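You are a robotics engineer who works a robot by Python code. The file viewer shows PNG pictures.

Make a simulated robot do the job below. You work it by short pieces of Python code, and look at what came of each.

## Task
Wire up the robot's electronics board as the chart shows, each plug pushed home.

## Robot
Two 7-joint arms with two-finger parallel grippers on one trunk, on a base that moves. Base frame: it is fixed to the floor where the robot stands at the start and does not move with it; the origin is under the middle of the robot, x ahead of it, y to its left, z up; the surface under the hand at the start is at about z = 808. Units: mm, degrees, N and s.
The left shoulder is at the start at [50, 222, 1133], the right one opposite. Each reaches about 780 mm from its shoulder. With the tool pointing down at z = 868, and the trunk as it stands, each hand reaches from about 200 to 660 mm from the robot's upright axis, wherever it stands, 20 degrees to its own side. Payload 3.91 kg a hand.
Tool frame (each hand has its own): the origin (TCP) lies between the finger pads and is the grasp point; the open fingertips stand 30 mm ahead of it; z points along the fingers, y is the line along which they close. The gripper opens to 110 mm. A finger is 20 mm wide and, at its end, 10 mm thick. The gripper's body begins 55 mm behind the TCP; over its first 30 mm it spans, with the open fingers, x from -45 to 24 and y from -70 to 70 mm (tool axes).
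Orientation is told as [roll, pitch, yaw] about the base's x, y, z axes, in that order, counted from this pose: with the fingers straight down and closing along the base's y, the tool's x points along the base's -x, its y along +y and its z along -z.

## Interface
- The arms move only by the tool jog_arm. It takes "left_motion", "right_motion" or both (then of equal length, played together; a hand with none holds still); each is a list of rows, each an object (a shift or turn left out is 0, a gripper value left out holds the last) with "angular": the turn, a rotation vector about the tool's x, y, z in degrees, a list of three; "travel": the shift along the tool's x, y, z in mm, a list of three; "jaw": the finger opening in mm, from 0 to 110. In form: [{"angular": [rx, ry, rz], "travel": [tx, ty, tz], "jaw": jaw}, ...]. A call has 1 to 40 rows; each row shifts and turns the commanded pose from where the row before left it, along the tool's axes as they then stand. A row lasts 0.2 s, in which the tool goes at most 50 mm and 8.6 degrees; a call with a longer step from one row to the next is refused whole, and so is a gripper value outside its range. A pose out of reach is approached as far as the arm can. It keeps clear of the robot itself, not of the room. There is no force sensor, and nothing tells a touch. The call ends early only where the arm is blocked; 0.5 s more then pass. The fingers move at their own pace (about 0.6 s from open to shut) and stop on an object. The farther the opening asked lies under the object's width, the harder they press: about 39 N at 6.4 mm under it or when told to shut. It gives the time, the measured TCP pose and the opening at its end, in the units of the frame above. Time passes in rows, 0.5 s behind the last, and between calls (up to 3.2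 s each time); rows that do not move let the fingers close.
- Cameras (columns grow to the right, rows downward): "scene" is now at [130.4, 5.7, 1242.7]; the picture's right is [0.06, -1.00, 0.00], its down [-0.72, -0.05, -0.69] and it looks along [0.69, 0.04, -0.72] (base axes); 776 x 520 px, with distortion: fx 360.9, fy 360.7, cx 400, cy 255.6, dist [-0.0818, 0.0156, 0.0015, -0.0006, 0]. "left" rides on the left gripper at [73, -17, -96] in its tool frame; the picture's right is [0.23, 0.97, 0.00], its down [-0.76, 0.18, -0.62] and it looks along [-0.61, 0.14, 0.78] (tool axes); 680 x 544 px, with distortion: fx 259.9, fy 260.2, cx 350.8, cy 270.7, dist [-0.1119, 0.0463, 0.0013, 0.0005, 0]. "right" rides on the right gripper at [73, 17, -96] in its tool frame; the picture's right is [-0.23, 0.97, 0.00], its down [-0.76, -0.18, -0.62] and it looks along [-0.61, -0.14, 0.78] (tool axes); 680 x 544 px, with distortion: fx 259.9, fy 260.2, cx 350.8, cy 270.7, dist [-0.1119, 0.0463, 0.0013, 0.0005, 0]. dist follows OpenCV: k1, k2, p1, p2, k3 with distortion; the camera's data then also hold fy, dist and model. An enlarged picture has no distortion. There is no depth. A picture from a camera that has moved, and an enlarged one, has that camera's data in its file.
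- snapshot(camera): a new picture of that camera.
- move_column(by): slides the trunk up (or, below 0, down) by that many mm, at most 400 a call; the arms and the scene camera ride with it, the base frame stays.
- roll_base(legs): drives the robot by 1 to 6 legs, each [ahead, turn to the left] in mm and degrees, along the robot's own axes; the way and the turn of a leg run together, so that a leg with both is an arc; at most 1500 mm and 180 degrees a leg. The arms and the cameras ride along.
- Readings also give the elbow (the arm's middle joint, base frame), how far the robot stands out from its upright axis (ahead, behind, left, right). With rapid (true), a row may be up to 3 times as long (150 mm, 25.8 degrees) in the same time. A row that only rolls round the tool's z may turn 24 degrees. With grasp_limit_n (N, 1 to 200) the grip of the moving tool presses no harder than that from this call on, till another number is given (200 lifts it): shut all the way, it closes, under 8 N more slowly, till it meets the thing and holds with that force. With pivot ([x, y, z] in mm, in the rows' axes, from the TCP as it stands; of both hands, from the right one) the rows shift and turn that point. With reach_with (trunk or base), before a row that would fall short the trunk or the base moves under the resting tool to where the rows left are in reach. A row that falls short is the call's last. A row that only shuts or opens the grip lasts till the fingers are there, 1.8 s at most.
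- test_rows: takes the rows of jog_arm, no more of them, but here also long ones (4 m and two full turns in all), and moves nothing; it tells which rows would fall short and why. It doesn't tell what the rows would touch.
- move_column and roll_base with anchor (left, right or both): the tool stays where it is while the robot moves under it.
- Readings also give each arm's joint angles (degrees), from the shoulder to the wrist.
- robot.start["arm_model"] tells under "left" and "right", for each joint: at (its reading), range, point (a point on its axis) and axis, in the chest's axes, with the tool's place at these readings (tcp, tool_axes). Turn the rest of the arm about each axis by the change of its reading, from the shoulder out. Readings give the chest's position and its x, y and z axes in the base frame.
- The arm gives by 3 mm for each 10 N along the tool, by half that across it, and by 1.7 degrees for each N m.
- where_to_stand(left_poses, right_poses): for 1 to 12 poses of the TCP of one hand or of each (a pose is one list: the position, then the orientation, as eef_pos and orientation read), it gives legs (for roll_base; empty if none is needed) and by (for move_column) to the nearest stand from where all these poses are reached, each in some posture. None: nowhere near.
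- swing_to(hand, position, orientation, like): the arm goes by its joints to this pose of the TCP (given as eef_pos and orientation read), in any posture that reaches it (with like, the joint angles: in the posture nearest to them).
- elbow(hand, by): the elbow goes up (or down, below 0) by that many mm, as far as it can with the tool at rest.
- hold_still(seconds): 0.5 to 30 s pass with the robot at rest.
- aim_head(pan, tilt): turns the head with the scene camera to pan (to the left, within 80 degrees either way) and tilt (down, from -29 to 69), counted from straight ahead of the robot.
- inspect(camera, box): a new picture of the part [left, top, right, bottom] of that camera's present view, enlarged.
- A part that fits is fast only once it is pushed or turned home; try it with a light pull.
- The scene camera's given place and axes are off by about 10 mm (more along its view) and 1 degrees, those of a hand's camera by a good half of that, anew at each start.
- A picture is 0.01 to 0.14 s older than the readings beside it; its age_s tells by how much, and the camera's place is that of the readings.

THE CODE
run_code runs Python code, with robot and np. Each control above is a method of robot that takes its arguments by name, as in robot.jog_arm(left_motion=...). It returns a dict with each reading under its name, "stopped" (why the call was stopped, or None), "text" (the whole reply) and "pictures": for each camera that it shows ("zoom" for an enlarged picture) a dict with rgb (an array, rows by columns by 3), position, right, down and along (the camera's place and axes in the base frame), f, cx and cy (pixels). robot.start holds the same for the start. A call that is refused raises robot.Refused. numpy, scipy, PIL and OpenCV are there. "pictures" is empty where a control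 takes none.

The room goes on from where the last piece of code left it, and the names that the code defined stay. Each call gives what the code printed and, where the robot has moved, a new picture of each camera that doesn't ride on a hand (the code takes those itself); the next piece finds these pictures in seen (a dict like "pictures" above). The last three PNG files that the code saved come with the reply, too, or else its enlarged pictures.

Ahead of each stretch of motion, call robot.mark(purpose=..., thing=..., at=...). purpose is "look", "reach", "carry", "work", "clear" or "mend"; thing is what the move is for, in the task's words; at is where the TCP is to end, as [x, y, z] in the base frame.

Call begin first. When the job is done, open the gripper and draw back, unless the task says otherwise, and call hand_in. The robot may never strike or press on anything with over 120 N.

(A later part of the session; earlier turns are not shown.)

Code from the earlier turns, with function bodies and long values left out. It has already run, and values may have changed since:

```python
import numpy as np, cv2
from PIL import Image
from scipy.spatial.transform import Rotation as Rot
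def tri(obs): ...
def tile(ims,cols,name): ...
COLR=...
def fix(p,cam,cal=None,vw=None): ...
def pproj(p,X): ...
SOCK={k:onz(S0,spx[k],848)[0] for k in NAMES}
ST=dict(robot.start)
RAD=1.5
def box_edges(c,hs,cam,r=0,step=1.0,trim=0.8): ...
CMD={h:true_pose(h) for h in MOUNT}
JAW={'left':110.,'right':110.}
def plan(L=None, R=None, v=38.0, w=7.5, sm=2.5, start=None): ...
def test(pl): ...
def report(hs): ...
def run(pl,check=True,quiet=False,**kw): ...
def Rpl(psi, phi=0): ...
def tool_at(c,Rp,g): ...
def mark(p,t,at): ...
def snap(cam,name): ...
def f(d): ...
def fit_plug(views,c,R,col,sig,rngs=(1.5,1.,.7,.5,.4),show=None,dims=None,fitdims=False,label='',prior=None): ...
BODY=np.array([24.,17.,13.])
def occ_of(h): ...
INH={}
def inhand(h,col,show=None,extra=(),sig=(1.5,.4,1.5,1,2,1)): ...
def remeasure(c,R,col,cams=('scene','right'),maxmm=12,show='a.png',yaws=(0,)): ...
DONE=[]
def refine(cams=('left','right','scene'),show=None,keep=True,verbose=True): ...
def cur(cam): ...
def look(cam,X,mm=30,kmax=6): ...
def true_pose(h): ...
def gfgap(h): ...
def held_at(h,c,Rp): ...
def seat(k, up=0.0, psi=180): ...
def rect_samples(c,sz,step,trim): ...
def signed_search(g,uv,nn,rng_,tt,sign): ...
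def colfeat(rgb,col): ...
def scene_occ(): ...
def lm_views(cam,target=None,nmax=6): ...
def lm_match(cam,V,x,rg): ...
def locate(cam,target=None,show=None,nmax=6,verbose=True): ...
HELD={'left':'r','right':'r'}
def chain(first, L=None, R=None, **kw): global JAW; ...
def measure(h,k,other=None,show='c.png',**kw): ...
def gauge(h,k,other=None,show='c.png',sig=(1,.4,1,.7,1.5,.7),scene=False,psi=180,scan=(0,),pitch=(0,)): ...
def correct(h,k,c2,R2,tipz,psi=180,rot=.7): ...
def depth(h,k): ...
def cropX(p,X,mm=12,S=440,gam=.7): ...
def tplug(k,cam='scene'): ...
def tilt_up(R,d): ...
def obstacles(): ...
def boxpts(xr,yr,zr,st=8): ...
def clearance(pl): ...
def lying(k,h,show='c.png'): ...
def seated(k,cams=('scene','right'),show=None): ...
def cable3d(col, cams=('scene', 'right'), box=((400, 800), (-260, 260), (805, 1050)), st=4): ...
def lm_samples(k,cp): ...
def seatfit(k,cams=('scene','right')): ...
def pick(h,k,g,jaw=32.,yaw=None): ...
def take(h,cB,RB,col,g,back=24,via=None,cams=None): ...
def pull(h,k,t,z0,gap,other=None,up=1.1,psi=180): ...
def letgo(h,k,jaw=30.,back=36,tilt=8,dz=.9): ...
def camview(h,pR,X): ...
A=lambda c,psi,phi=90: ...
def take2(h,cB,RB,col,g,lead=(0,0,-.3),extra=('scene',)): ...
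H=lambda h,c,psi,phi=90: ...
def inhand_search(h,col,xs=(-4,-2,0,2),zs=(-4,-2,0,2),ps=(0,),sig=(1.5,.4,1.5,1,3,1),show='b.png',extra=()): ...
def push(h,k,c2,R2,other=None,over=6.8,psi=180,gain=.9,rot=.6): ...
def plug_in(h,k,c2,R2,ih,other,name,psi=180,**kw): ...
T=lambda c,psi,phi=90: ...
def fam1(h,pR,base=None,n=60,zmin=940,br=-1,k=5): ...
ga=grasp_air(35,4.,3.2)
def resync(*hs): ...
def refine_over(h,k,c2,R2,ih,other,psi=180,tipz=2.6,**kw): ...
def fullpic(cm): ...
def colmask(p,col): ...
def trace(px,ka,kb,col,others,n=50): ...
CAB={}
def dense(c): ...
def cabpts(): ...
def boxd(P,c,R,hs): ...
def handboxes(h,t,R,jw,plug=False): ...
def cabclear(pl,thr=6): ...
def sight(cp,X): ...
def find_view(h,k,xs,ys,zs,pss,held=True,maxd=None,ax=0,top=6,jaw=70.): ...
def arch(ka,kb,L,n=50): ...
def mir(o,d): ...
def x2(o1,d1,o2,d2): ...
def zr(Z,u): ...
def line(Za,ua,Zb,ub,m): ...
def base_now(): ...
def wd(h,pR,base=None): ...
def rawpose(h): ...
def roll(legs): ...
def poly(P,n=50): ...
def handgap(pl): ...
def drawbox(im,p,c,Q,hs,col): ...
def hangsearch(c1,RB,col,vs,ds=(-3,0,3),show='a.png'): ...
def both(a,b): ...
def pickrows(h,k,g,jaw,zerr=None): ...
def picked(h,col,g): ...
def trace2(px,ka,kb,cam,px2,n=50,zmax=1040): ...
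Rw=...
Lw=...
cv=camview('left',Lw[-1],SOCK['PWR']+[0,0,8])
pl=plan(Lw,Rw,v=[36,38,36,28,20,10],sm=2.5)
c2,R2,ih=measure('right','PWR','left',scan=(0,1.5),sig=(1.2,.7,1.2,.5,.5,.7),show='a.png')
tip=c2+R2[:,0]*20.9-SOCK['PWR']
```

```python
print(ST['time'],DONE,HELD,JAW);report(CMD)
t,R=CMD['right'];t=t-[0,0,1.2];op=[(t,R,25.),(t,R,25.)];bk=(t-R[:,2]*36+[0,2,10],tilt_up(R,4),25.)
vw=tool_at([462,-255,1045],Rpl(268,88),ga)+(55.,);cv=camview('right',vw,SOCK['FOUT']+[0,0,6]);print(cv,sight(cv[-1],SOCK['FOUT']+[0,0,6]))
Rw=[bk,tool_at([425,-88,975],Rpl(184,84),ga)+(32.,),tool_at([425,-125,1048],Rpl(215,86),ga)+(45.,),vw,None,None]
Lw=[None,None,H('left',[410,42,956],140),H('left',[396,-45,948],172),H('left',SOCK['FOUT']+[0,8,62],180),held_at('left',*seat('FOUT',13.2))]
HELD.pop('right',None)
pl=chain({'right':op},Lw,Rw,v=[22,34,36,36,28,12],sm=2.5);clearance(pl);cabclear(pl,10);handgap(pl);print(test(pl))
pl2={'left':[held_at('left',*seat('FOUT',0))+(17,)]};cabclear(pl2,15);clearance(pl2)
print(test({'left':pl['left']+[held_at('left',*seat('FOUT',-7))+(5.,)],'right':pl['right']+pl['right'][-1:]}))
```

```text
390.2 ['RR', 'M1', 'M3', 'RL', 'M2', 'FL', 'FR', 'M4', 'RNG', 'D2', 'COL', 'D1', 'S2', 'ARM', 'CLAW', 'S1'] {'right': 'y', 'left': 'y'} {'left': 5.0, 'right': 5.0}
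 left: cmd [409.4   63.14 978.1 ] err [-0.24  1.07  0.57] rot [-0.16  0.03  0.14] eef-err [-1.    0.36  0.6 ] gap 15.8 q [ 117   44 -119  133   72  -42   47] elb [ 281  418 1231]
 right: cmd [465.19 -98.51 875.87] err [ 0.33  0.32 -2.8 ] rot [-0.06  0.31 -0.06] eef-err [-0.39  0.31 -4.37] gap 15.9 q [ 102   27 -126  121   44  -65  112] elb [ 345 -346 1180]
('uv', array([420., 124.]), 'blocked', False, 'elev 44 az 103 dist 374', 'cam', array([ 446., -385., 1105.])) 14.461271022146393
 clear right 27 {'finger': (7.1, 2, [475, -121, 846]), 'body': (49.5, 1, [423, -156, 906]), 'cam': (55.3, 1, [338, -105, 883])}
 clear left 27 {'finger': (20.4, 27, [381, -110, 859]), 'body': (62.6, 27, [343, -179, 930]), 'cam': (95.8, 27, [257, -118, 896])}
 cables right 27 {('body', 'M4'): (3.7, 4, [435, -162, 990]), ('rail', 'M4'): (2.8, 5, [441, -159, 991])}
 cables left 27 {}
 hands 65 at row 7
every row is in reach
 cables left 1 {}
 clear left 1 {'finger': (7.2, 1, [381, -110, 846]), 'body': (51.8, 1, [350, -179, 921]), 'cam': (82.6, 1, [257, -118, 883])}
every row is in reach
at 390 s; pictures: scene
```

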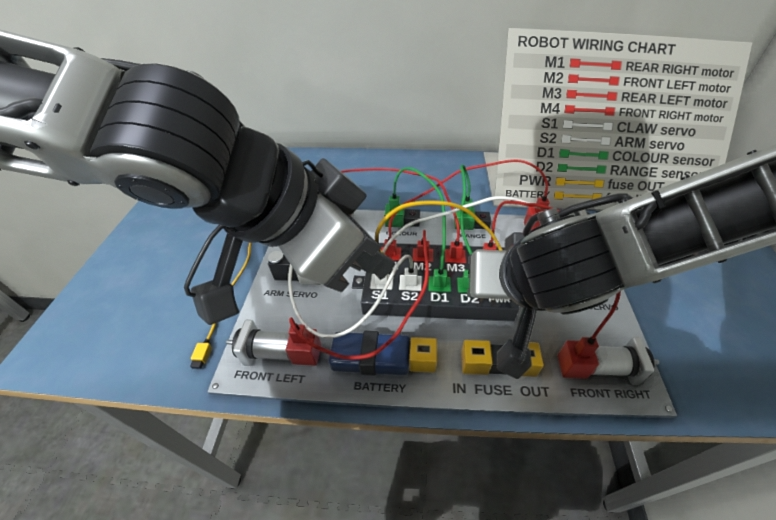

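```python
Rw[0]=(bk[0]+[0,2,0],)+bk[1:];Rw[1]=tool_at([422,-82,975],Rpl(182,84),ga)+(32.,)
pl=chain({'right':op},Lw,Rw,v=[22,34,36,36,28,12],sm=2.5);cabclear(pl,10);handgap(pl);DONE.append('PWR')
mark('carry','yellow plug to fuse OUT',Lw[-1][0]);run(pl)
c2,R2,ih=measure('left','FOUT','right',scan=(-1.5,0,1.5),sig=(1.,.6,1.,.7,1.,.7));snap('right','a.png');snap('left','b.png');
```

```text
cables right 27 {('body', 'M4'): (4.4, 4, [436, -161, 991]), ('rail', 'M4'): (4.6, 5, [443, -159, 991])}
 cables left 27 {}
 hands 59 at row 7
rows 27 t 396.2 chest z 1135.2
 right: cmd [ 461.57 -267.25 1066.95] err [ 0.26  1.06 -0.84] rot [-0.2   0.37  0.02] eef-err [ 1.13  0.55 -1.65] gap 54.9 q [ 116   67 -106   96  129  -80  -60] elb [ 202 -489 1189]
 left: cmd [ 371.7  -122.85  887.77] err [-0.46  0.44 -1.47] rot [0.04 0.14 0.17] eef-err [-2.2   0.45 -0.57] gap 15.8 q [  97  -16 -112  102   60  -83  124] elb [ 357  122 1161]
 FOUT: tip-socket [-0.04  1.1   2.65] tilt [ 0.09  0.4  -0.19] gap under body 11.55 | moved in hand [ 0.39 -0.21 -0.15] sd [0.05 0.09 0.08 0.48 0.3  0.32] inl 0.88 n 100
  in hand [ 2.5  -0.11 28.21] err [-0.04  0.8  -1.25]
at 396 s; pictures: scene, c.png, a.png, b.png
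```

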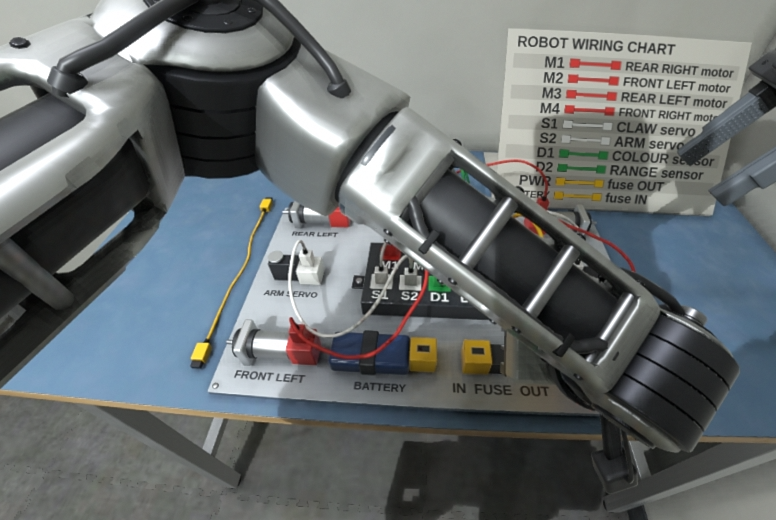

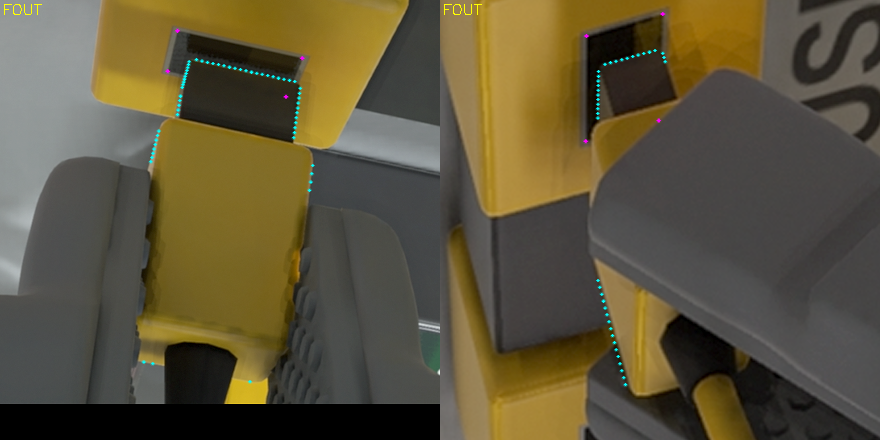

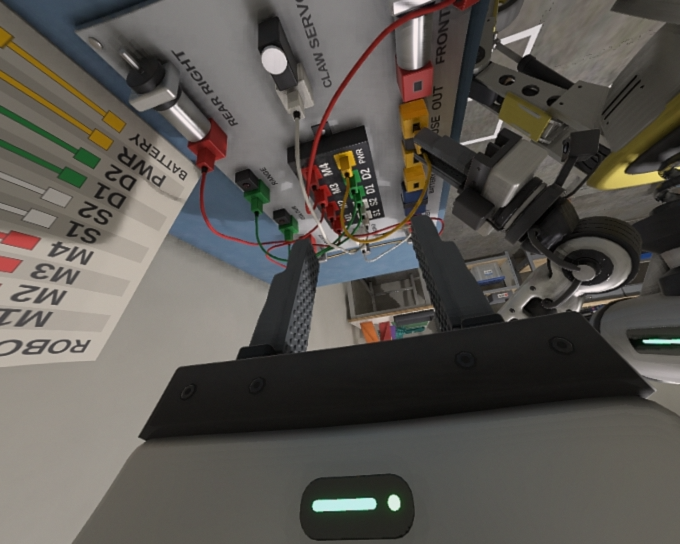

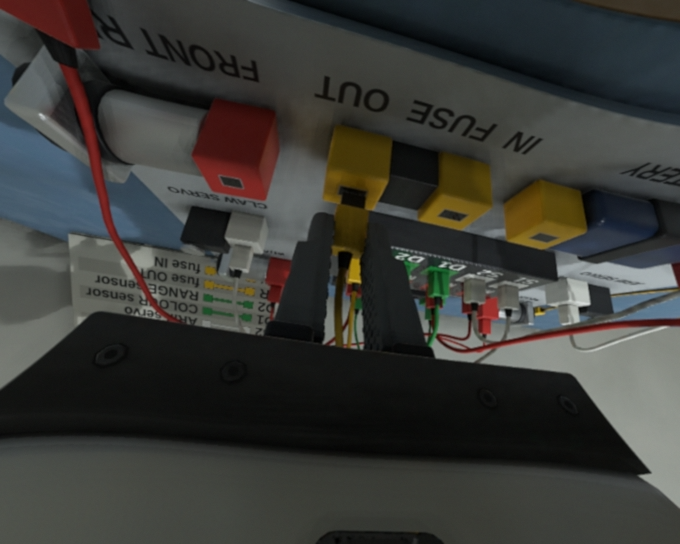

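```python
for cm in('scene','left','right'):locate(cm,verbose=False)
snap('right','a.png');snap('left','b.png')
ims=[]
for k in['M4','CLAW','PWR','RR']:
    try:ims+=seatfit(k,('right',))
    except Exception as e:print(k,e)
tile(ims,4,'c.png')
```

```text
M4 offset from flush [-0.71  0.31  0.5 ] sd [0.5  0.46 0.18] inl 0.34
  CLAW offset from flush [-0.28  0.21 -0.09] sd [0.59 0.42 0.17] inl 0.98
  PWR offset from flush [-0.11  0.06  1.49] sd [0.66 0.48 0.1 ] inl 0.73
  RR offset from flush [ 0.45 -0.11 -0.23] sd [0.43 0.34 0.33] inl 0.7
at 396 s; pictures: a.png, b.png, c.png
```

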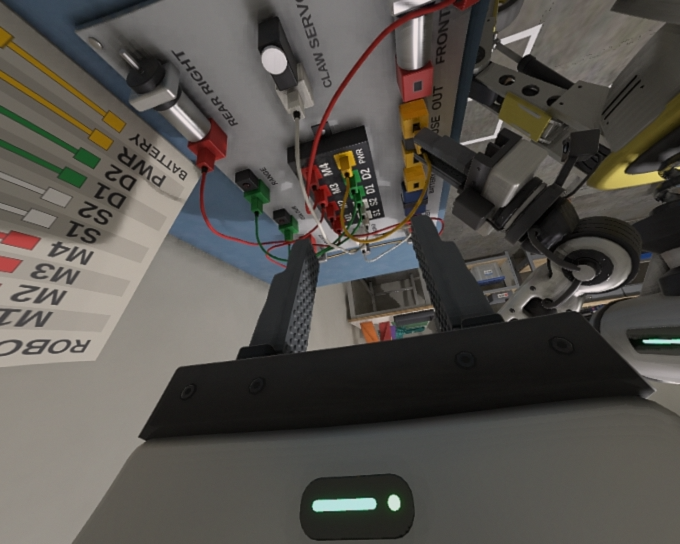

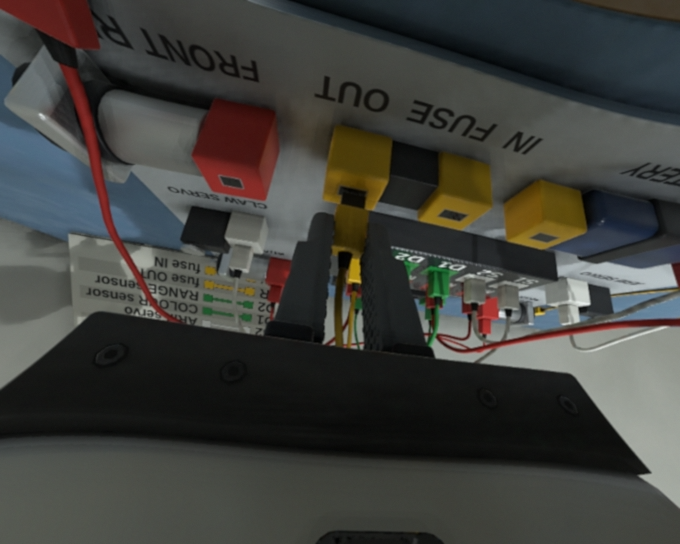

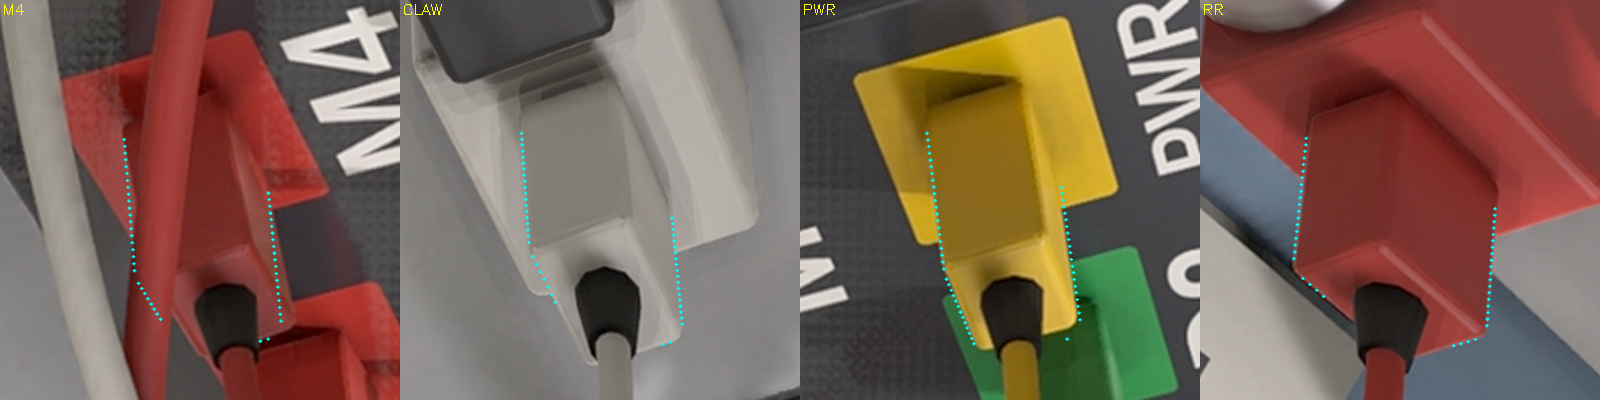

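```python
DONE.remove('FR')
pr_=plug_in('left','FOUT',c2,R2,ih,'right','yellow plug into fuse OUT')
snap('right','a.png');snap('left','b.png');
```

```text
gf (np.float64(6.18), np.float64(5.06))
  entered [ 0.12  0.07 -2.79]
  pressed: tip [ 0.12  0.16 -9.39] gap -0.49 err [-1.24  0.94  5.6 ]
  pulled: tip [ 0.15  0.09 -9.36] gap -0.46 (was -0.49)
 FOUT: tip-socket [ 0.15  0.05 -9.22] tilt [ 0.2   0.21 -0.  ] gap under body -0.32 | moved in hand [-0.1   0.15 -0.07] sd [0.14 0.12 0.11 0.63 0.85 0.6 ] inl 0.88 n 32
  in hand [ 2.39 -0.26 28.17] err [ 0.13  0.81 -2.6 ]
  moved by pull 0.03
at 400 s; pictures: scene, c.png, a.png, b.png
```

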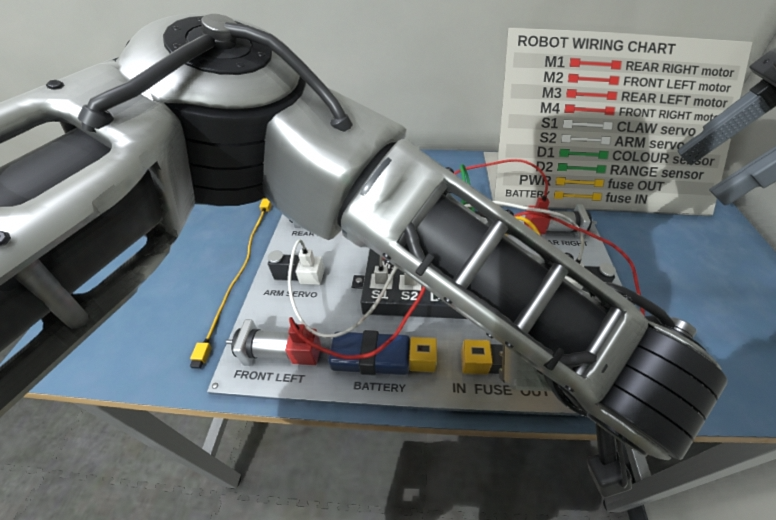

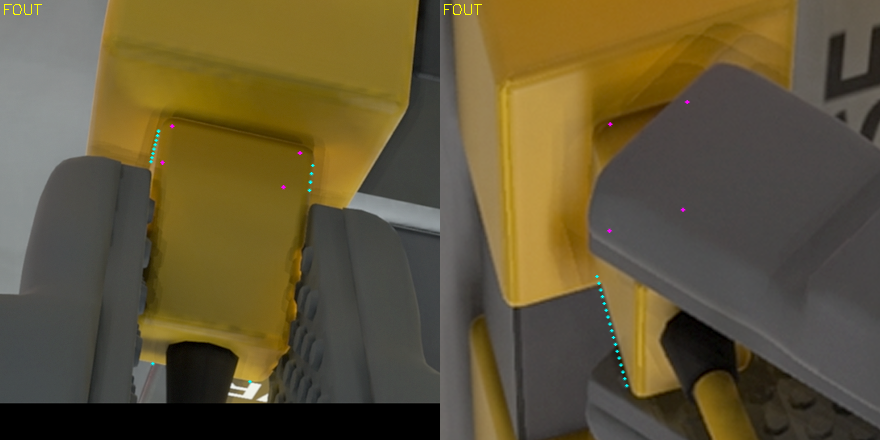

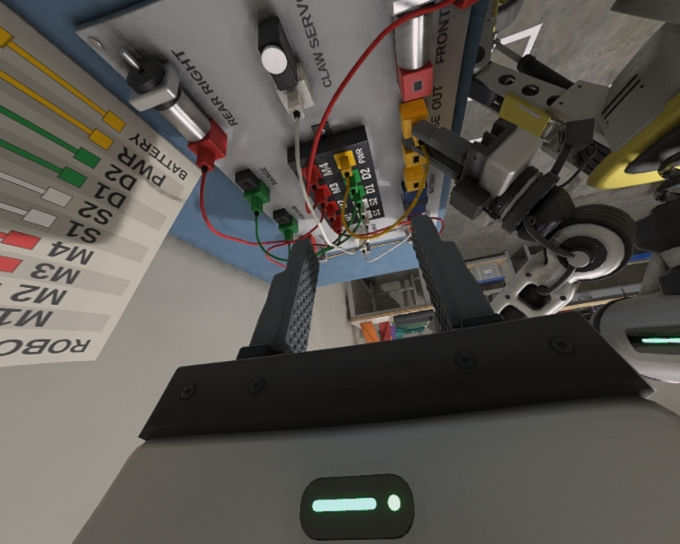

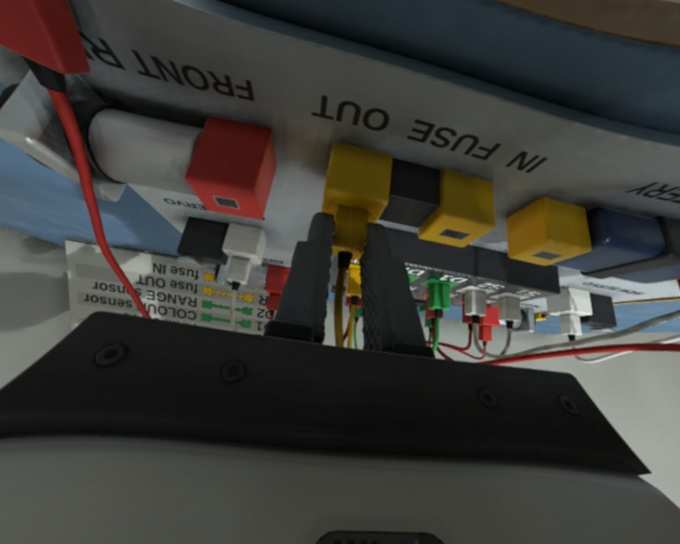

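```python
Lp=fullpic('left');Rr=fullpic('right');print('red plug relief',tri([(Lp,(48,75)),(Rr,(445,4))]))
CAB['PWR']=arch('PWR','FOUT',263);CAB.pop('M4')
op,bk=letgo('left','FOUT',jaw=25.,dz=1.2,back=40,tilt=4)
Lw=[(bk[0]+[0,2,6],)+bk[1:],tool_at([350,-95,955],Rpl(176,84),ga)+(32.,),tool_at([385,40,1005],Rpl(150,84),ga)+(40.,),tool_at([440,150,1020],Rpl(112,88),ga)+(55.,)]
pl=chain({'left':op},Lw,None,v=[22,32,38,36],sm=2.5);clearance(pl);cabclear(pl,20);print(test(pl))
print(camview('left',Lw[-1],SOCK['FR']+[0,0,6]))
mark('clear','yellow plug in fuse OUT',Lw[-1][0]);run(pl);snap('left','a.png');
```

```text
red plug relief (array([ 355.17, -241.85,  827.34]), [np.float64(4.546666864064755), np.float64(4.546666864064718)])
 clear left 18 {'finger': (3.3, 1, [392, -112, 855]), 'body': (58.9, 2, [351, -123, 922]), 'cam': (83.4, 1, [257, -119, 883])}
 cables left 18 {('finger', 'PWR'): (9.8, 2, [386, -123, 873])}
every row is in reach
('uv', array([227., 200.]), 'blocked', False, 'elev 27 az -90 dist 495', 'cam', array([ 382.,  254., 1079.]))
rows 18 t 404.1 chest z 1132.8
 left: cmd [ 435.41  161.36 1041.95] err [-0.88 -2.41  1.99] rot [-0.11  0.29  0.2 ] eef-err [-1.81 -0.76  1.95] gap 54.7 q [ 96  65 -83 120 106 -67 -12] elb [ 227  485 1151]
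at 404 s; pictures: scene, a.png
```

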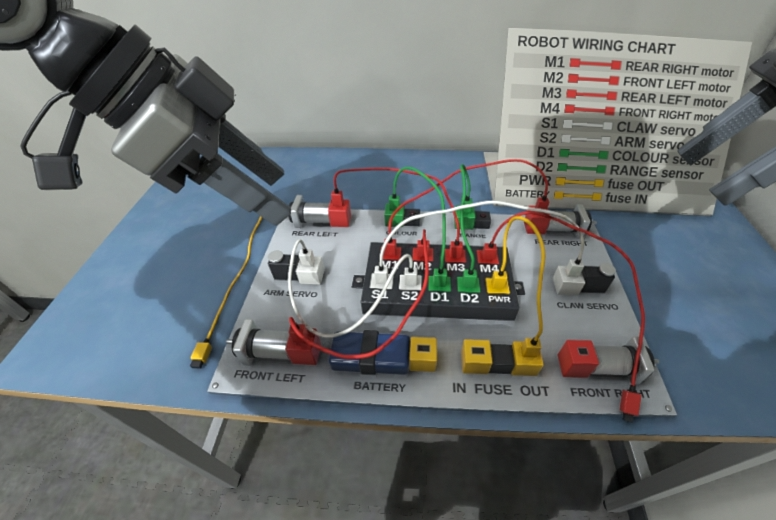

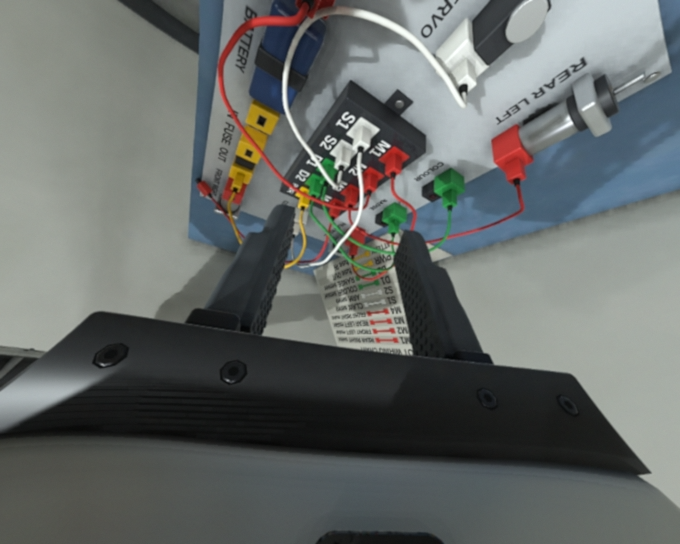

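```python
for cm in('scene','left','right'):locate(cm,verbose=False)
S=fullpic('scene');Lp=fullpic('left');Rr=fullpic('right')
c0,e=tri([(S,(630,404)),(Lp,(204,188))]);print(c0,e)
ims=[]
for cm in('scene','left'):
    p=look(cm,c0+[5,0,5],40);im=(255*(p['rgb']/255.)**.7).astype(np.uint8);ims.append(cv2.resize(im,(int(im.shape[1]*544/im.shape[0]),544)));globals()['Zr_'+cm]=p
Image.fromarray(np.hstack(ims)).save('a.png')
def seatpose(k,cams,show=None,sig=(1.,.7,.7,3,3,3)):
    c,R=seat(k,-.3);col=COLR[k];oc=occ_of('left')+occ_of('right')+[(SOCK[k]-[0,0,12],np.eye(3),np.array([16,16,15.]))]
    vs=[(look(cm,c,22),oc) for cm in cams];c2,R2,i=fit_plug(vs,c,R,col,sig,rngs=(1.,.7,.5,.4,.3),label=k)
    print('  %-4s off'%k,c2-c,'tilt',Rot.from_matrix(R2@R.T).as_rotvec(degrees=True),'sd',i['sd'][3:],'inl',i['inl']);return i['ims']
ims=seatpose('M4',('scene','right'))+seatpose('PWR',('scene','right'))+seatpose('CLAW',('scene','right'))+seatpose('FOUT',('scene','right'))
tile(ims,4,'b.png')
```

```text
[ 335.   -238.78  818.71] [np.float64(0.12090259683454709), np.float64(0.12090259683454024)]
  M4   off [-0.95  0.02 -0.64] tilt [ 3.03 -0.27 -0.68] sd [0.95 0.85 0.85] inl 0.57
  PWR  off [-0.08  0.61  1.36] tilt [1.82 1.12 1.81] sd [0.58 0.57 0.72] inl 0.75
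  CLAW off [-0.16  0.37  0.1 ] tilt [-0.29 -0.52 -0.79] sd [0.69 0.53 0.59] inl 0.91
  FOUT off [ 0.2  -0.18 -0.17] tilt [-1.79 -1.08  0.18] sd [0.46 0.48 0.75] inl 0.91
at 404 s; pictures: a.png, b.png
```

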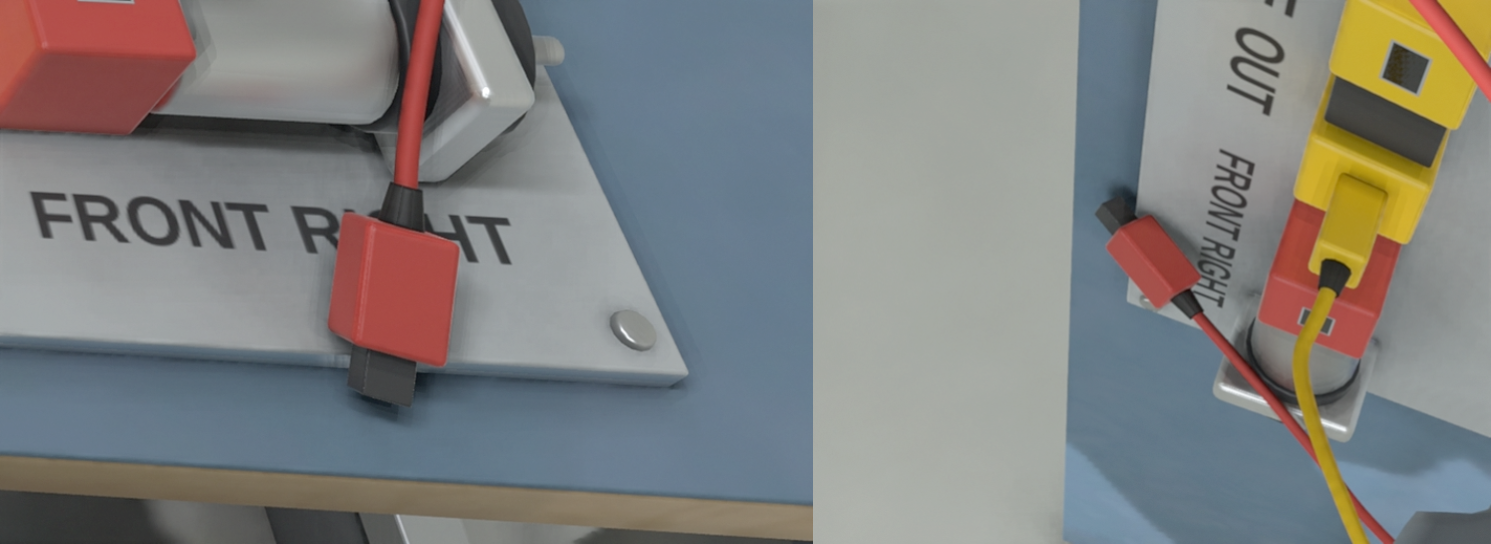

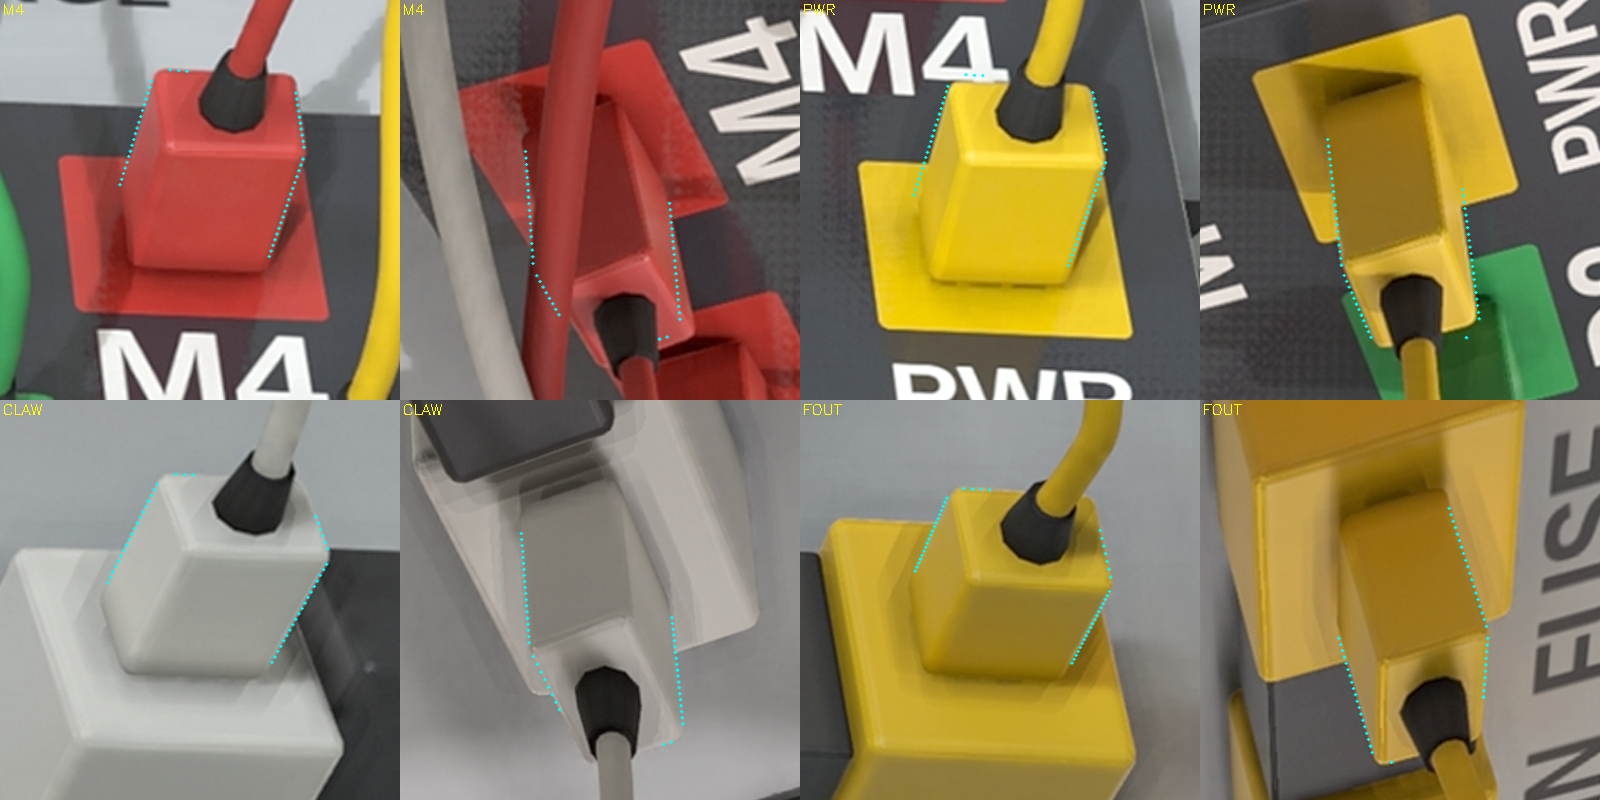

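```python
def homeview(k,cm,S_=500,mm=22,loc=True):
    c,R=seat(k,-.3);p=look(cm,c,24);sc=p['f']/((c-p['position'])@p['along']);u0=pproj(p,c)[0];z=S_/(2*mm*sc)
    M=np.array([[z,0,S_/2-z*u0[0]],[0,z,S_/2-z*u0[1]]]);im=cv2.warpAffine((255*(p['rgb']/255.)**.75).astype(np.uint8),M,(S_,S_),flags=cv2.INTER_CUBIC)
    cam=R.T@(p['position']-c)
    for P,T,N in box_edges(np.zeros(3),BODY/2,cam,RAD,1.3,.5):
        u=M@np.r_[pproj(p,c+R@P)[0],1];cv2.circle(im,(int(u[0]*4),int(u[1]*4)),6,(0,255,255),-1,cv2.LINE_AA,2)
    cv2.putText(im,k+' '+cm,(4,16),0,.55,(255,255,255),1);return im
rows=[]
for cm in('scene','right'):
    row=[]
    for k in('M4','M3','PWR'):
        locate(cm,k,verbose=False);row.append(homeview(k,cm))
    rows.append(np.hstack(row))
Image.fromarray(np.vstack(rows)).save('a.png')
```

```text
at 404 s; pictures: a.png
```

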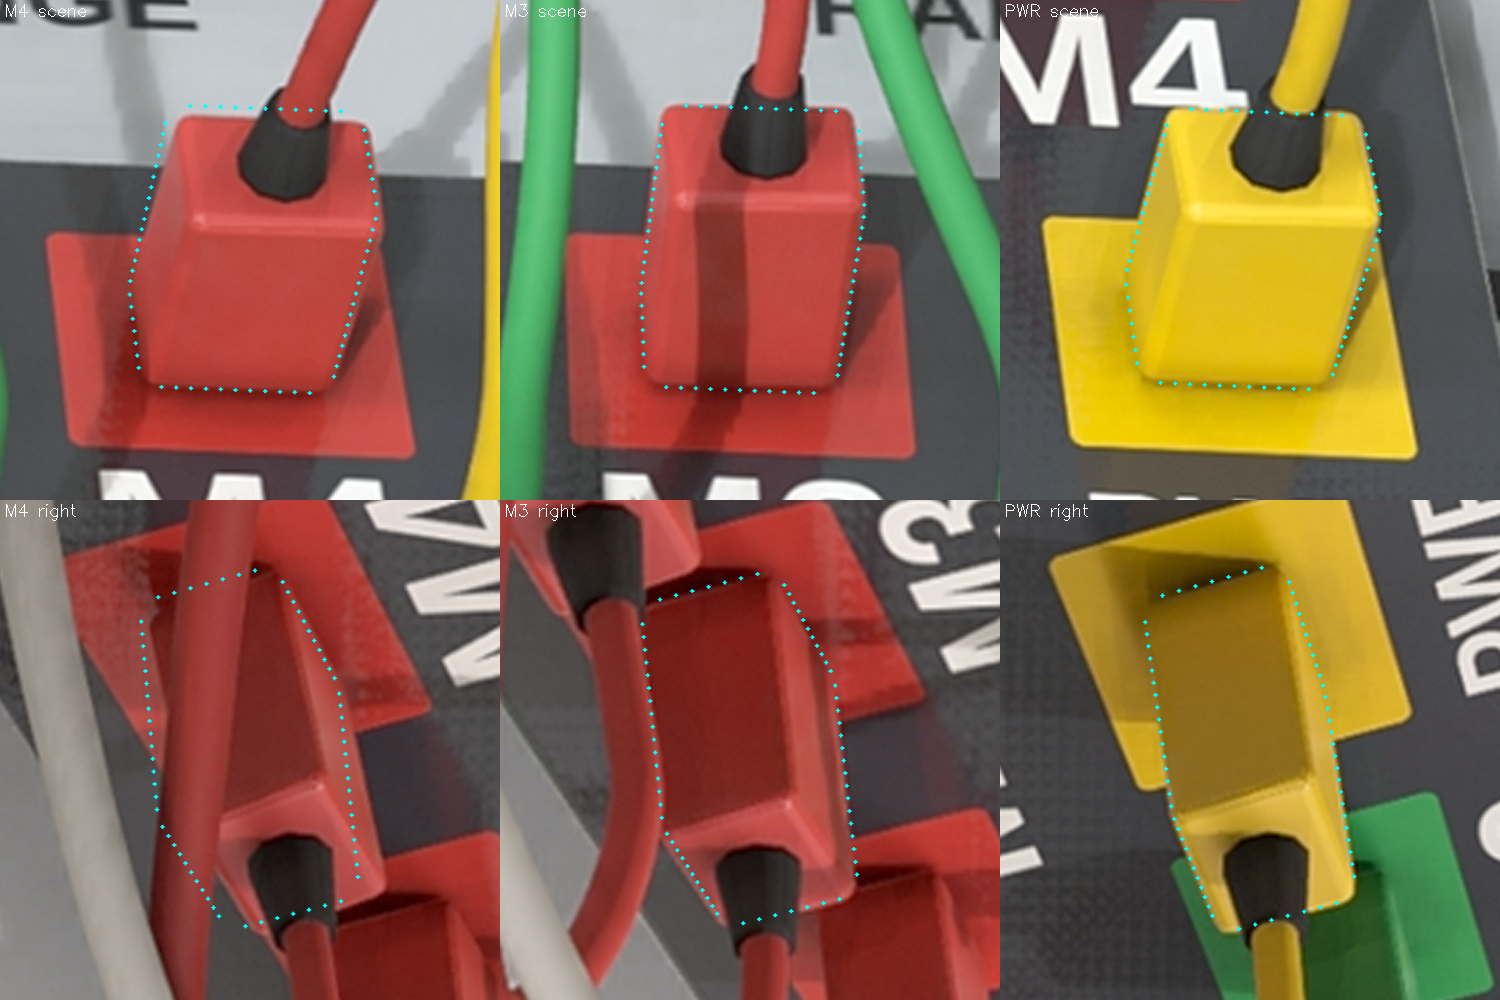

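```python
DONE_M4_loose=True
def sheet(ks_,cm,fn,n=5,S_=310):
    ims=[]
    for k in ks_:
        locate(cm,k,verbose=False);ims.append(homeview(k,cm,S_))
    while len(ims)%n:ims.append(ims[0]*0)
    Image.fromarray(np.vstack([np.hstack(ims[i:i+n]) for i in range(0,len(ims),n)])).save(fn)
sheet(['M1','M2','RR','RL','FL','S1','S2','D1','D2','COL','RNG','ARM','CLAW','FOUT'],'scene','a.png')
sheet(['M1','M2','RL','S1','S2','COL','RNG','ARM','FOUT','D1'],'left','b.png')
sheet(['RR','CLAW','RNG','D2','FOUT'],'right','c.png')
```

```text
at 404 s; pictures: a.png, b.png, c.png
```

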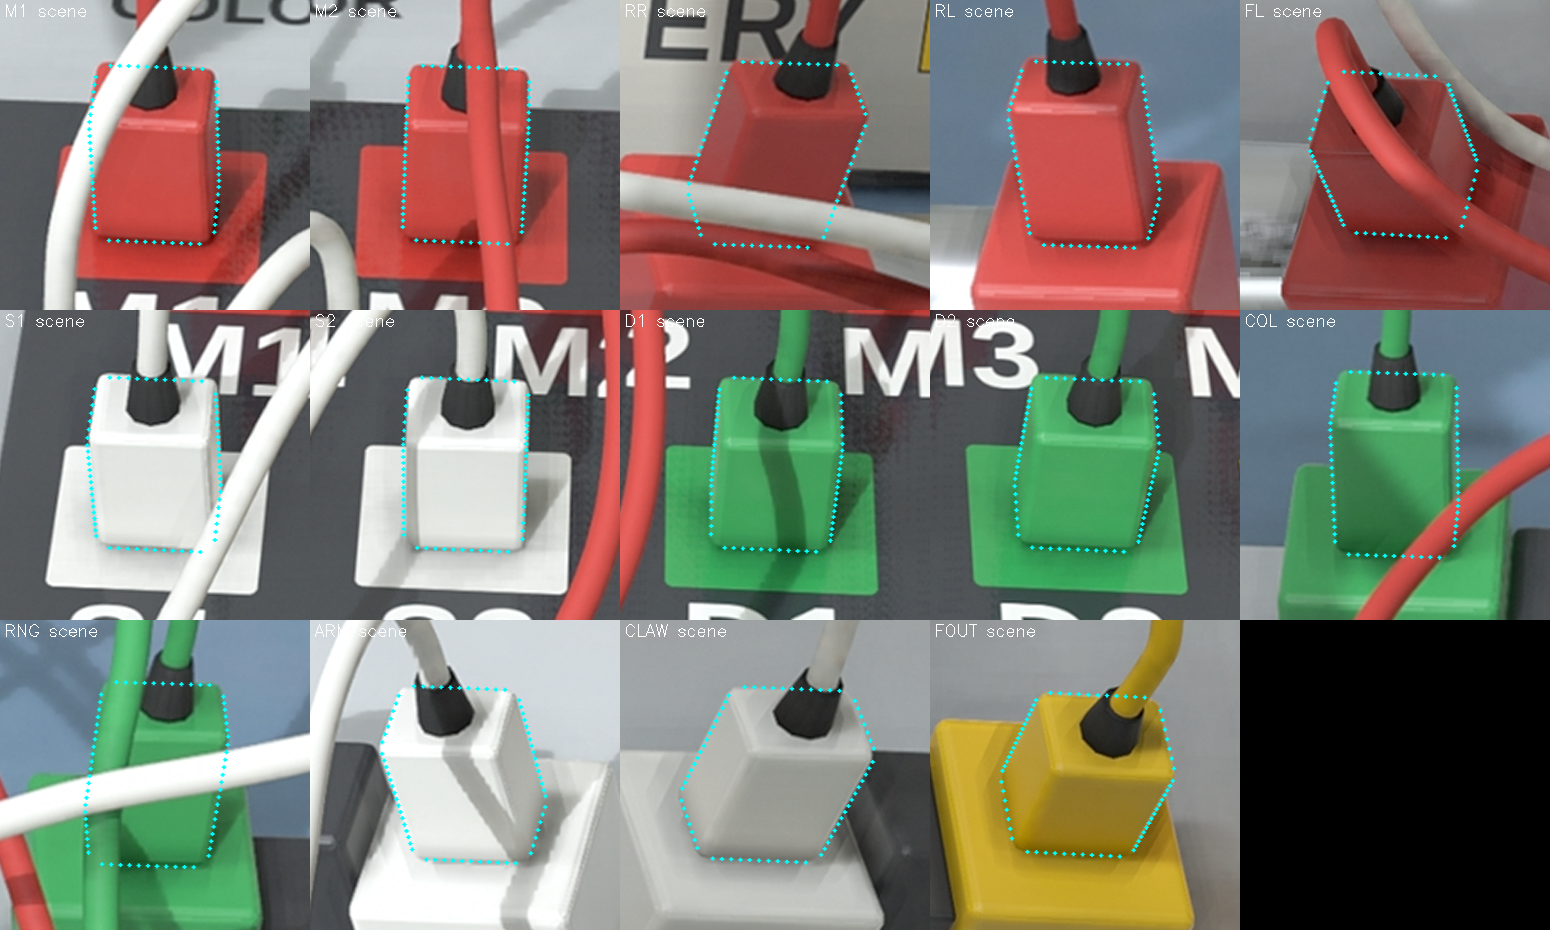

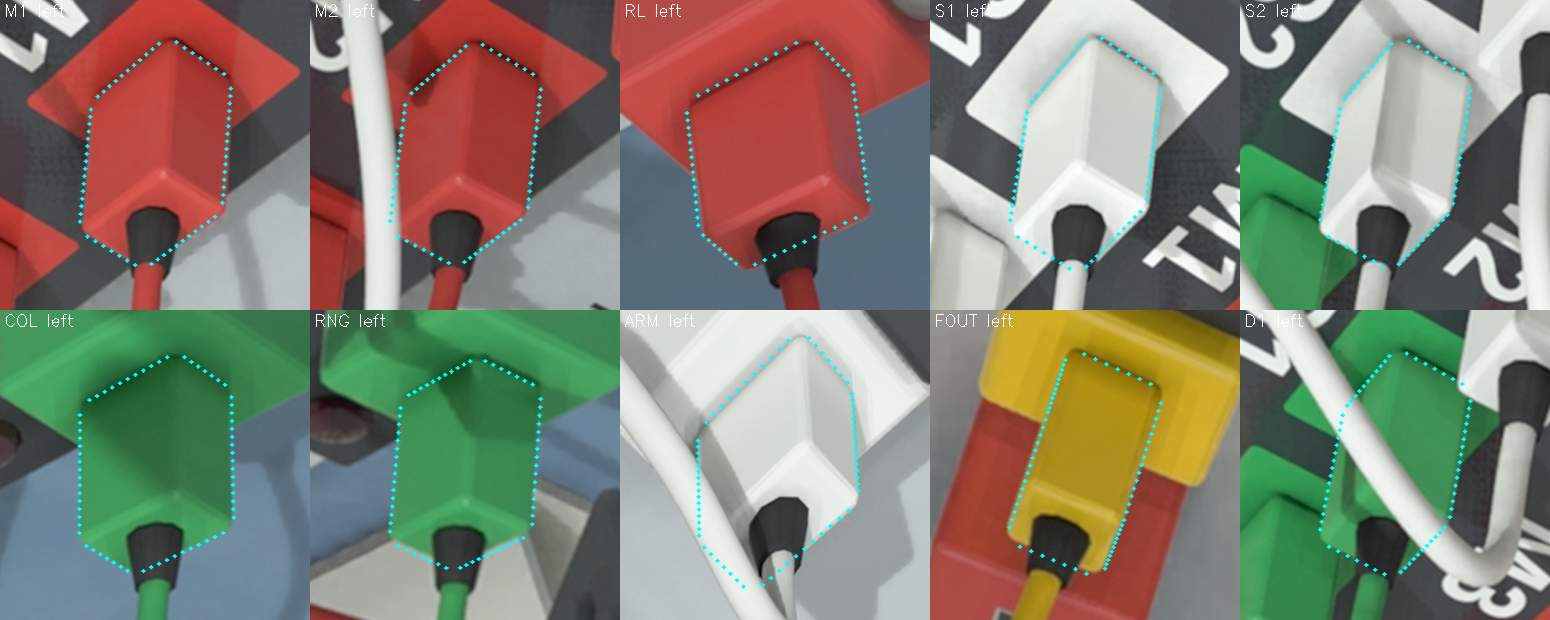

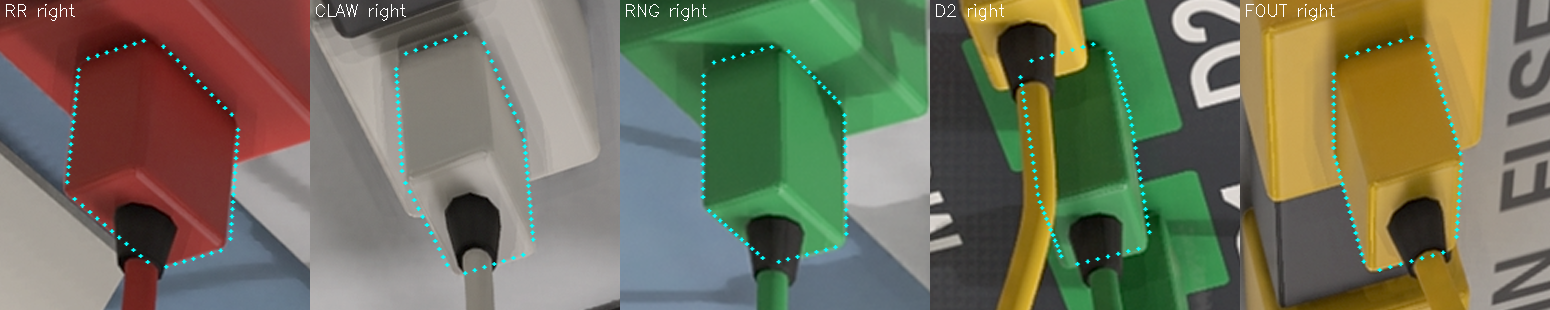

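```python
for cm in('scene','left','right'):locate(cm,verbose=False)
ims=[]
for cm,box in(('scene',[430,140,660,320]),('right',[180,40,440,290]),('left',[220,120,440,296])):
    z=robot.inspect(camera=cm,box=box)['pictures']['zoom'];globals()['ZC_'+cm]=fix(z,cm,None,cur(cm));im=(255*(z['rgb']/255.)**.75).astype(np.uint8)
    im=cv2.resize(im,None,fx=1.5,fy=1.5,interpolation=cv2.INTER_CUBIC)
    for k,cb in CAB.items():
        if k in('S1','PWR','D2','M1','M3','D1'):
            p=globals()['ZC_'+cm]
            for u in pproj(p,cb)*1.5:cv2.circle(im,(int(u[0]),int(u[1])),2,(0,255,255),-1)
    Image.fromarray(im).save({'scene':'a.png','right':'b.png','left':'c.png'}[cm])
```

```text
at 404 s; pictures: a.png, b.png, c.png
```

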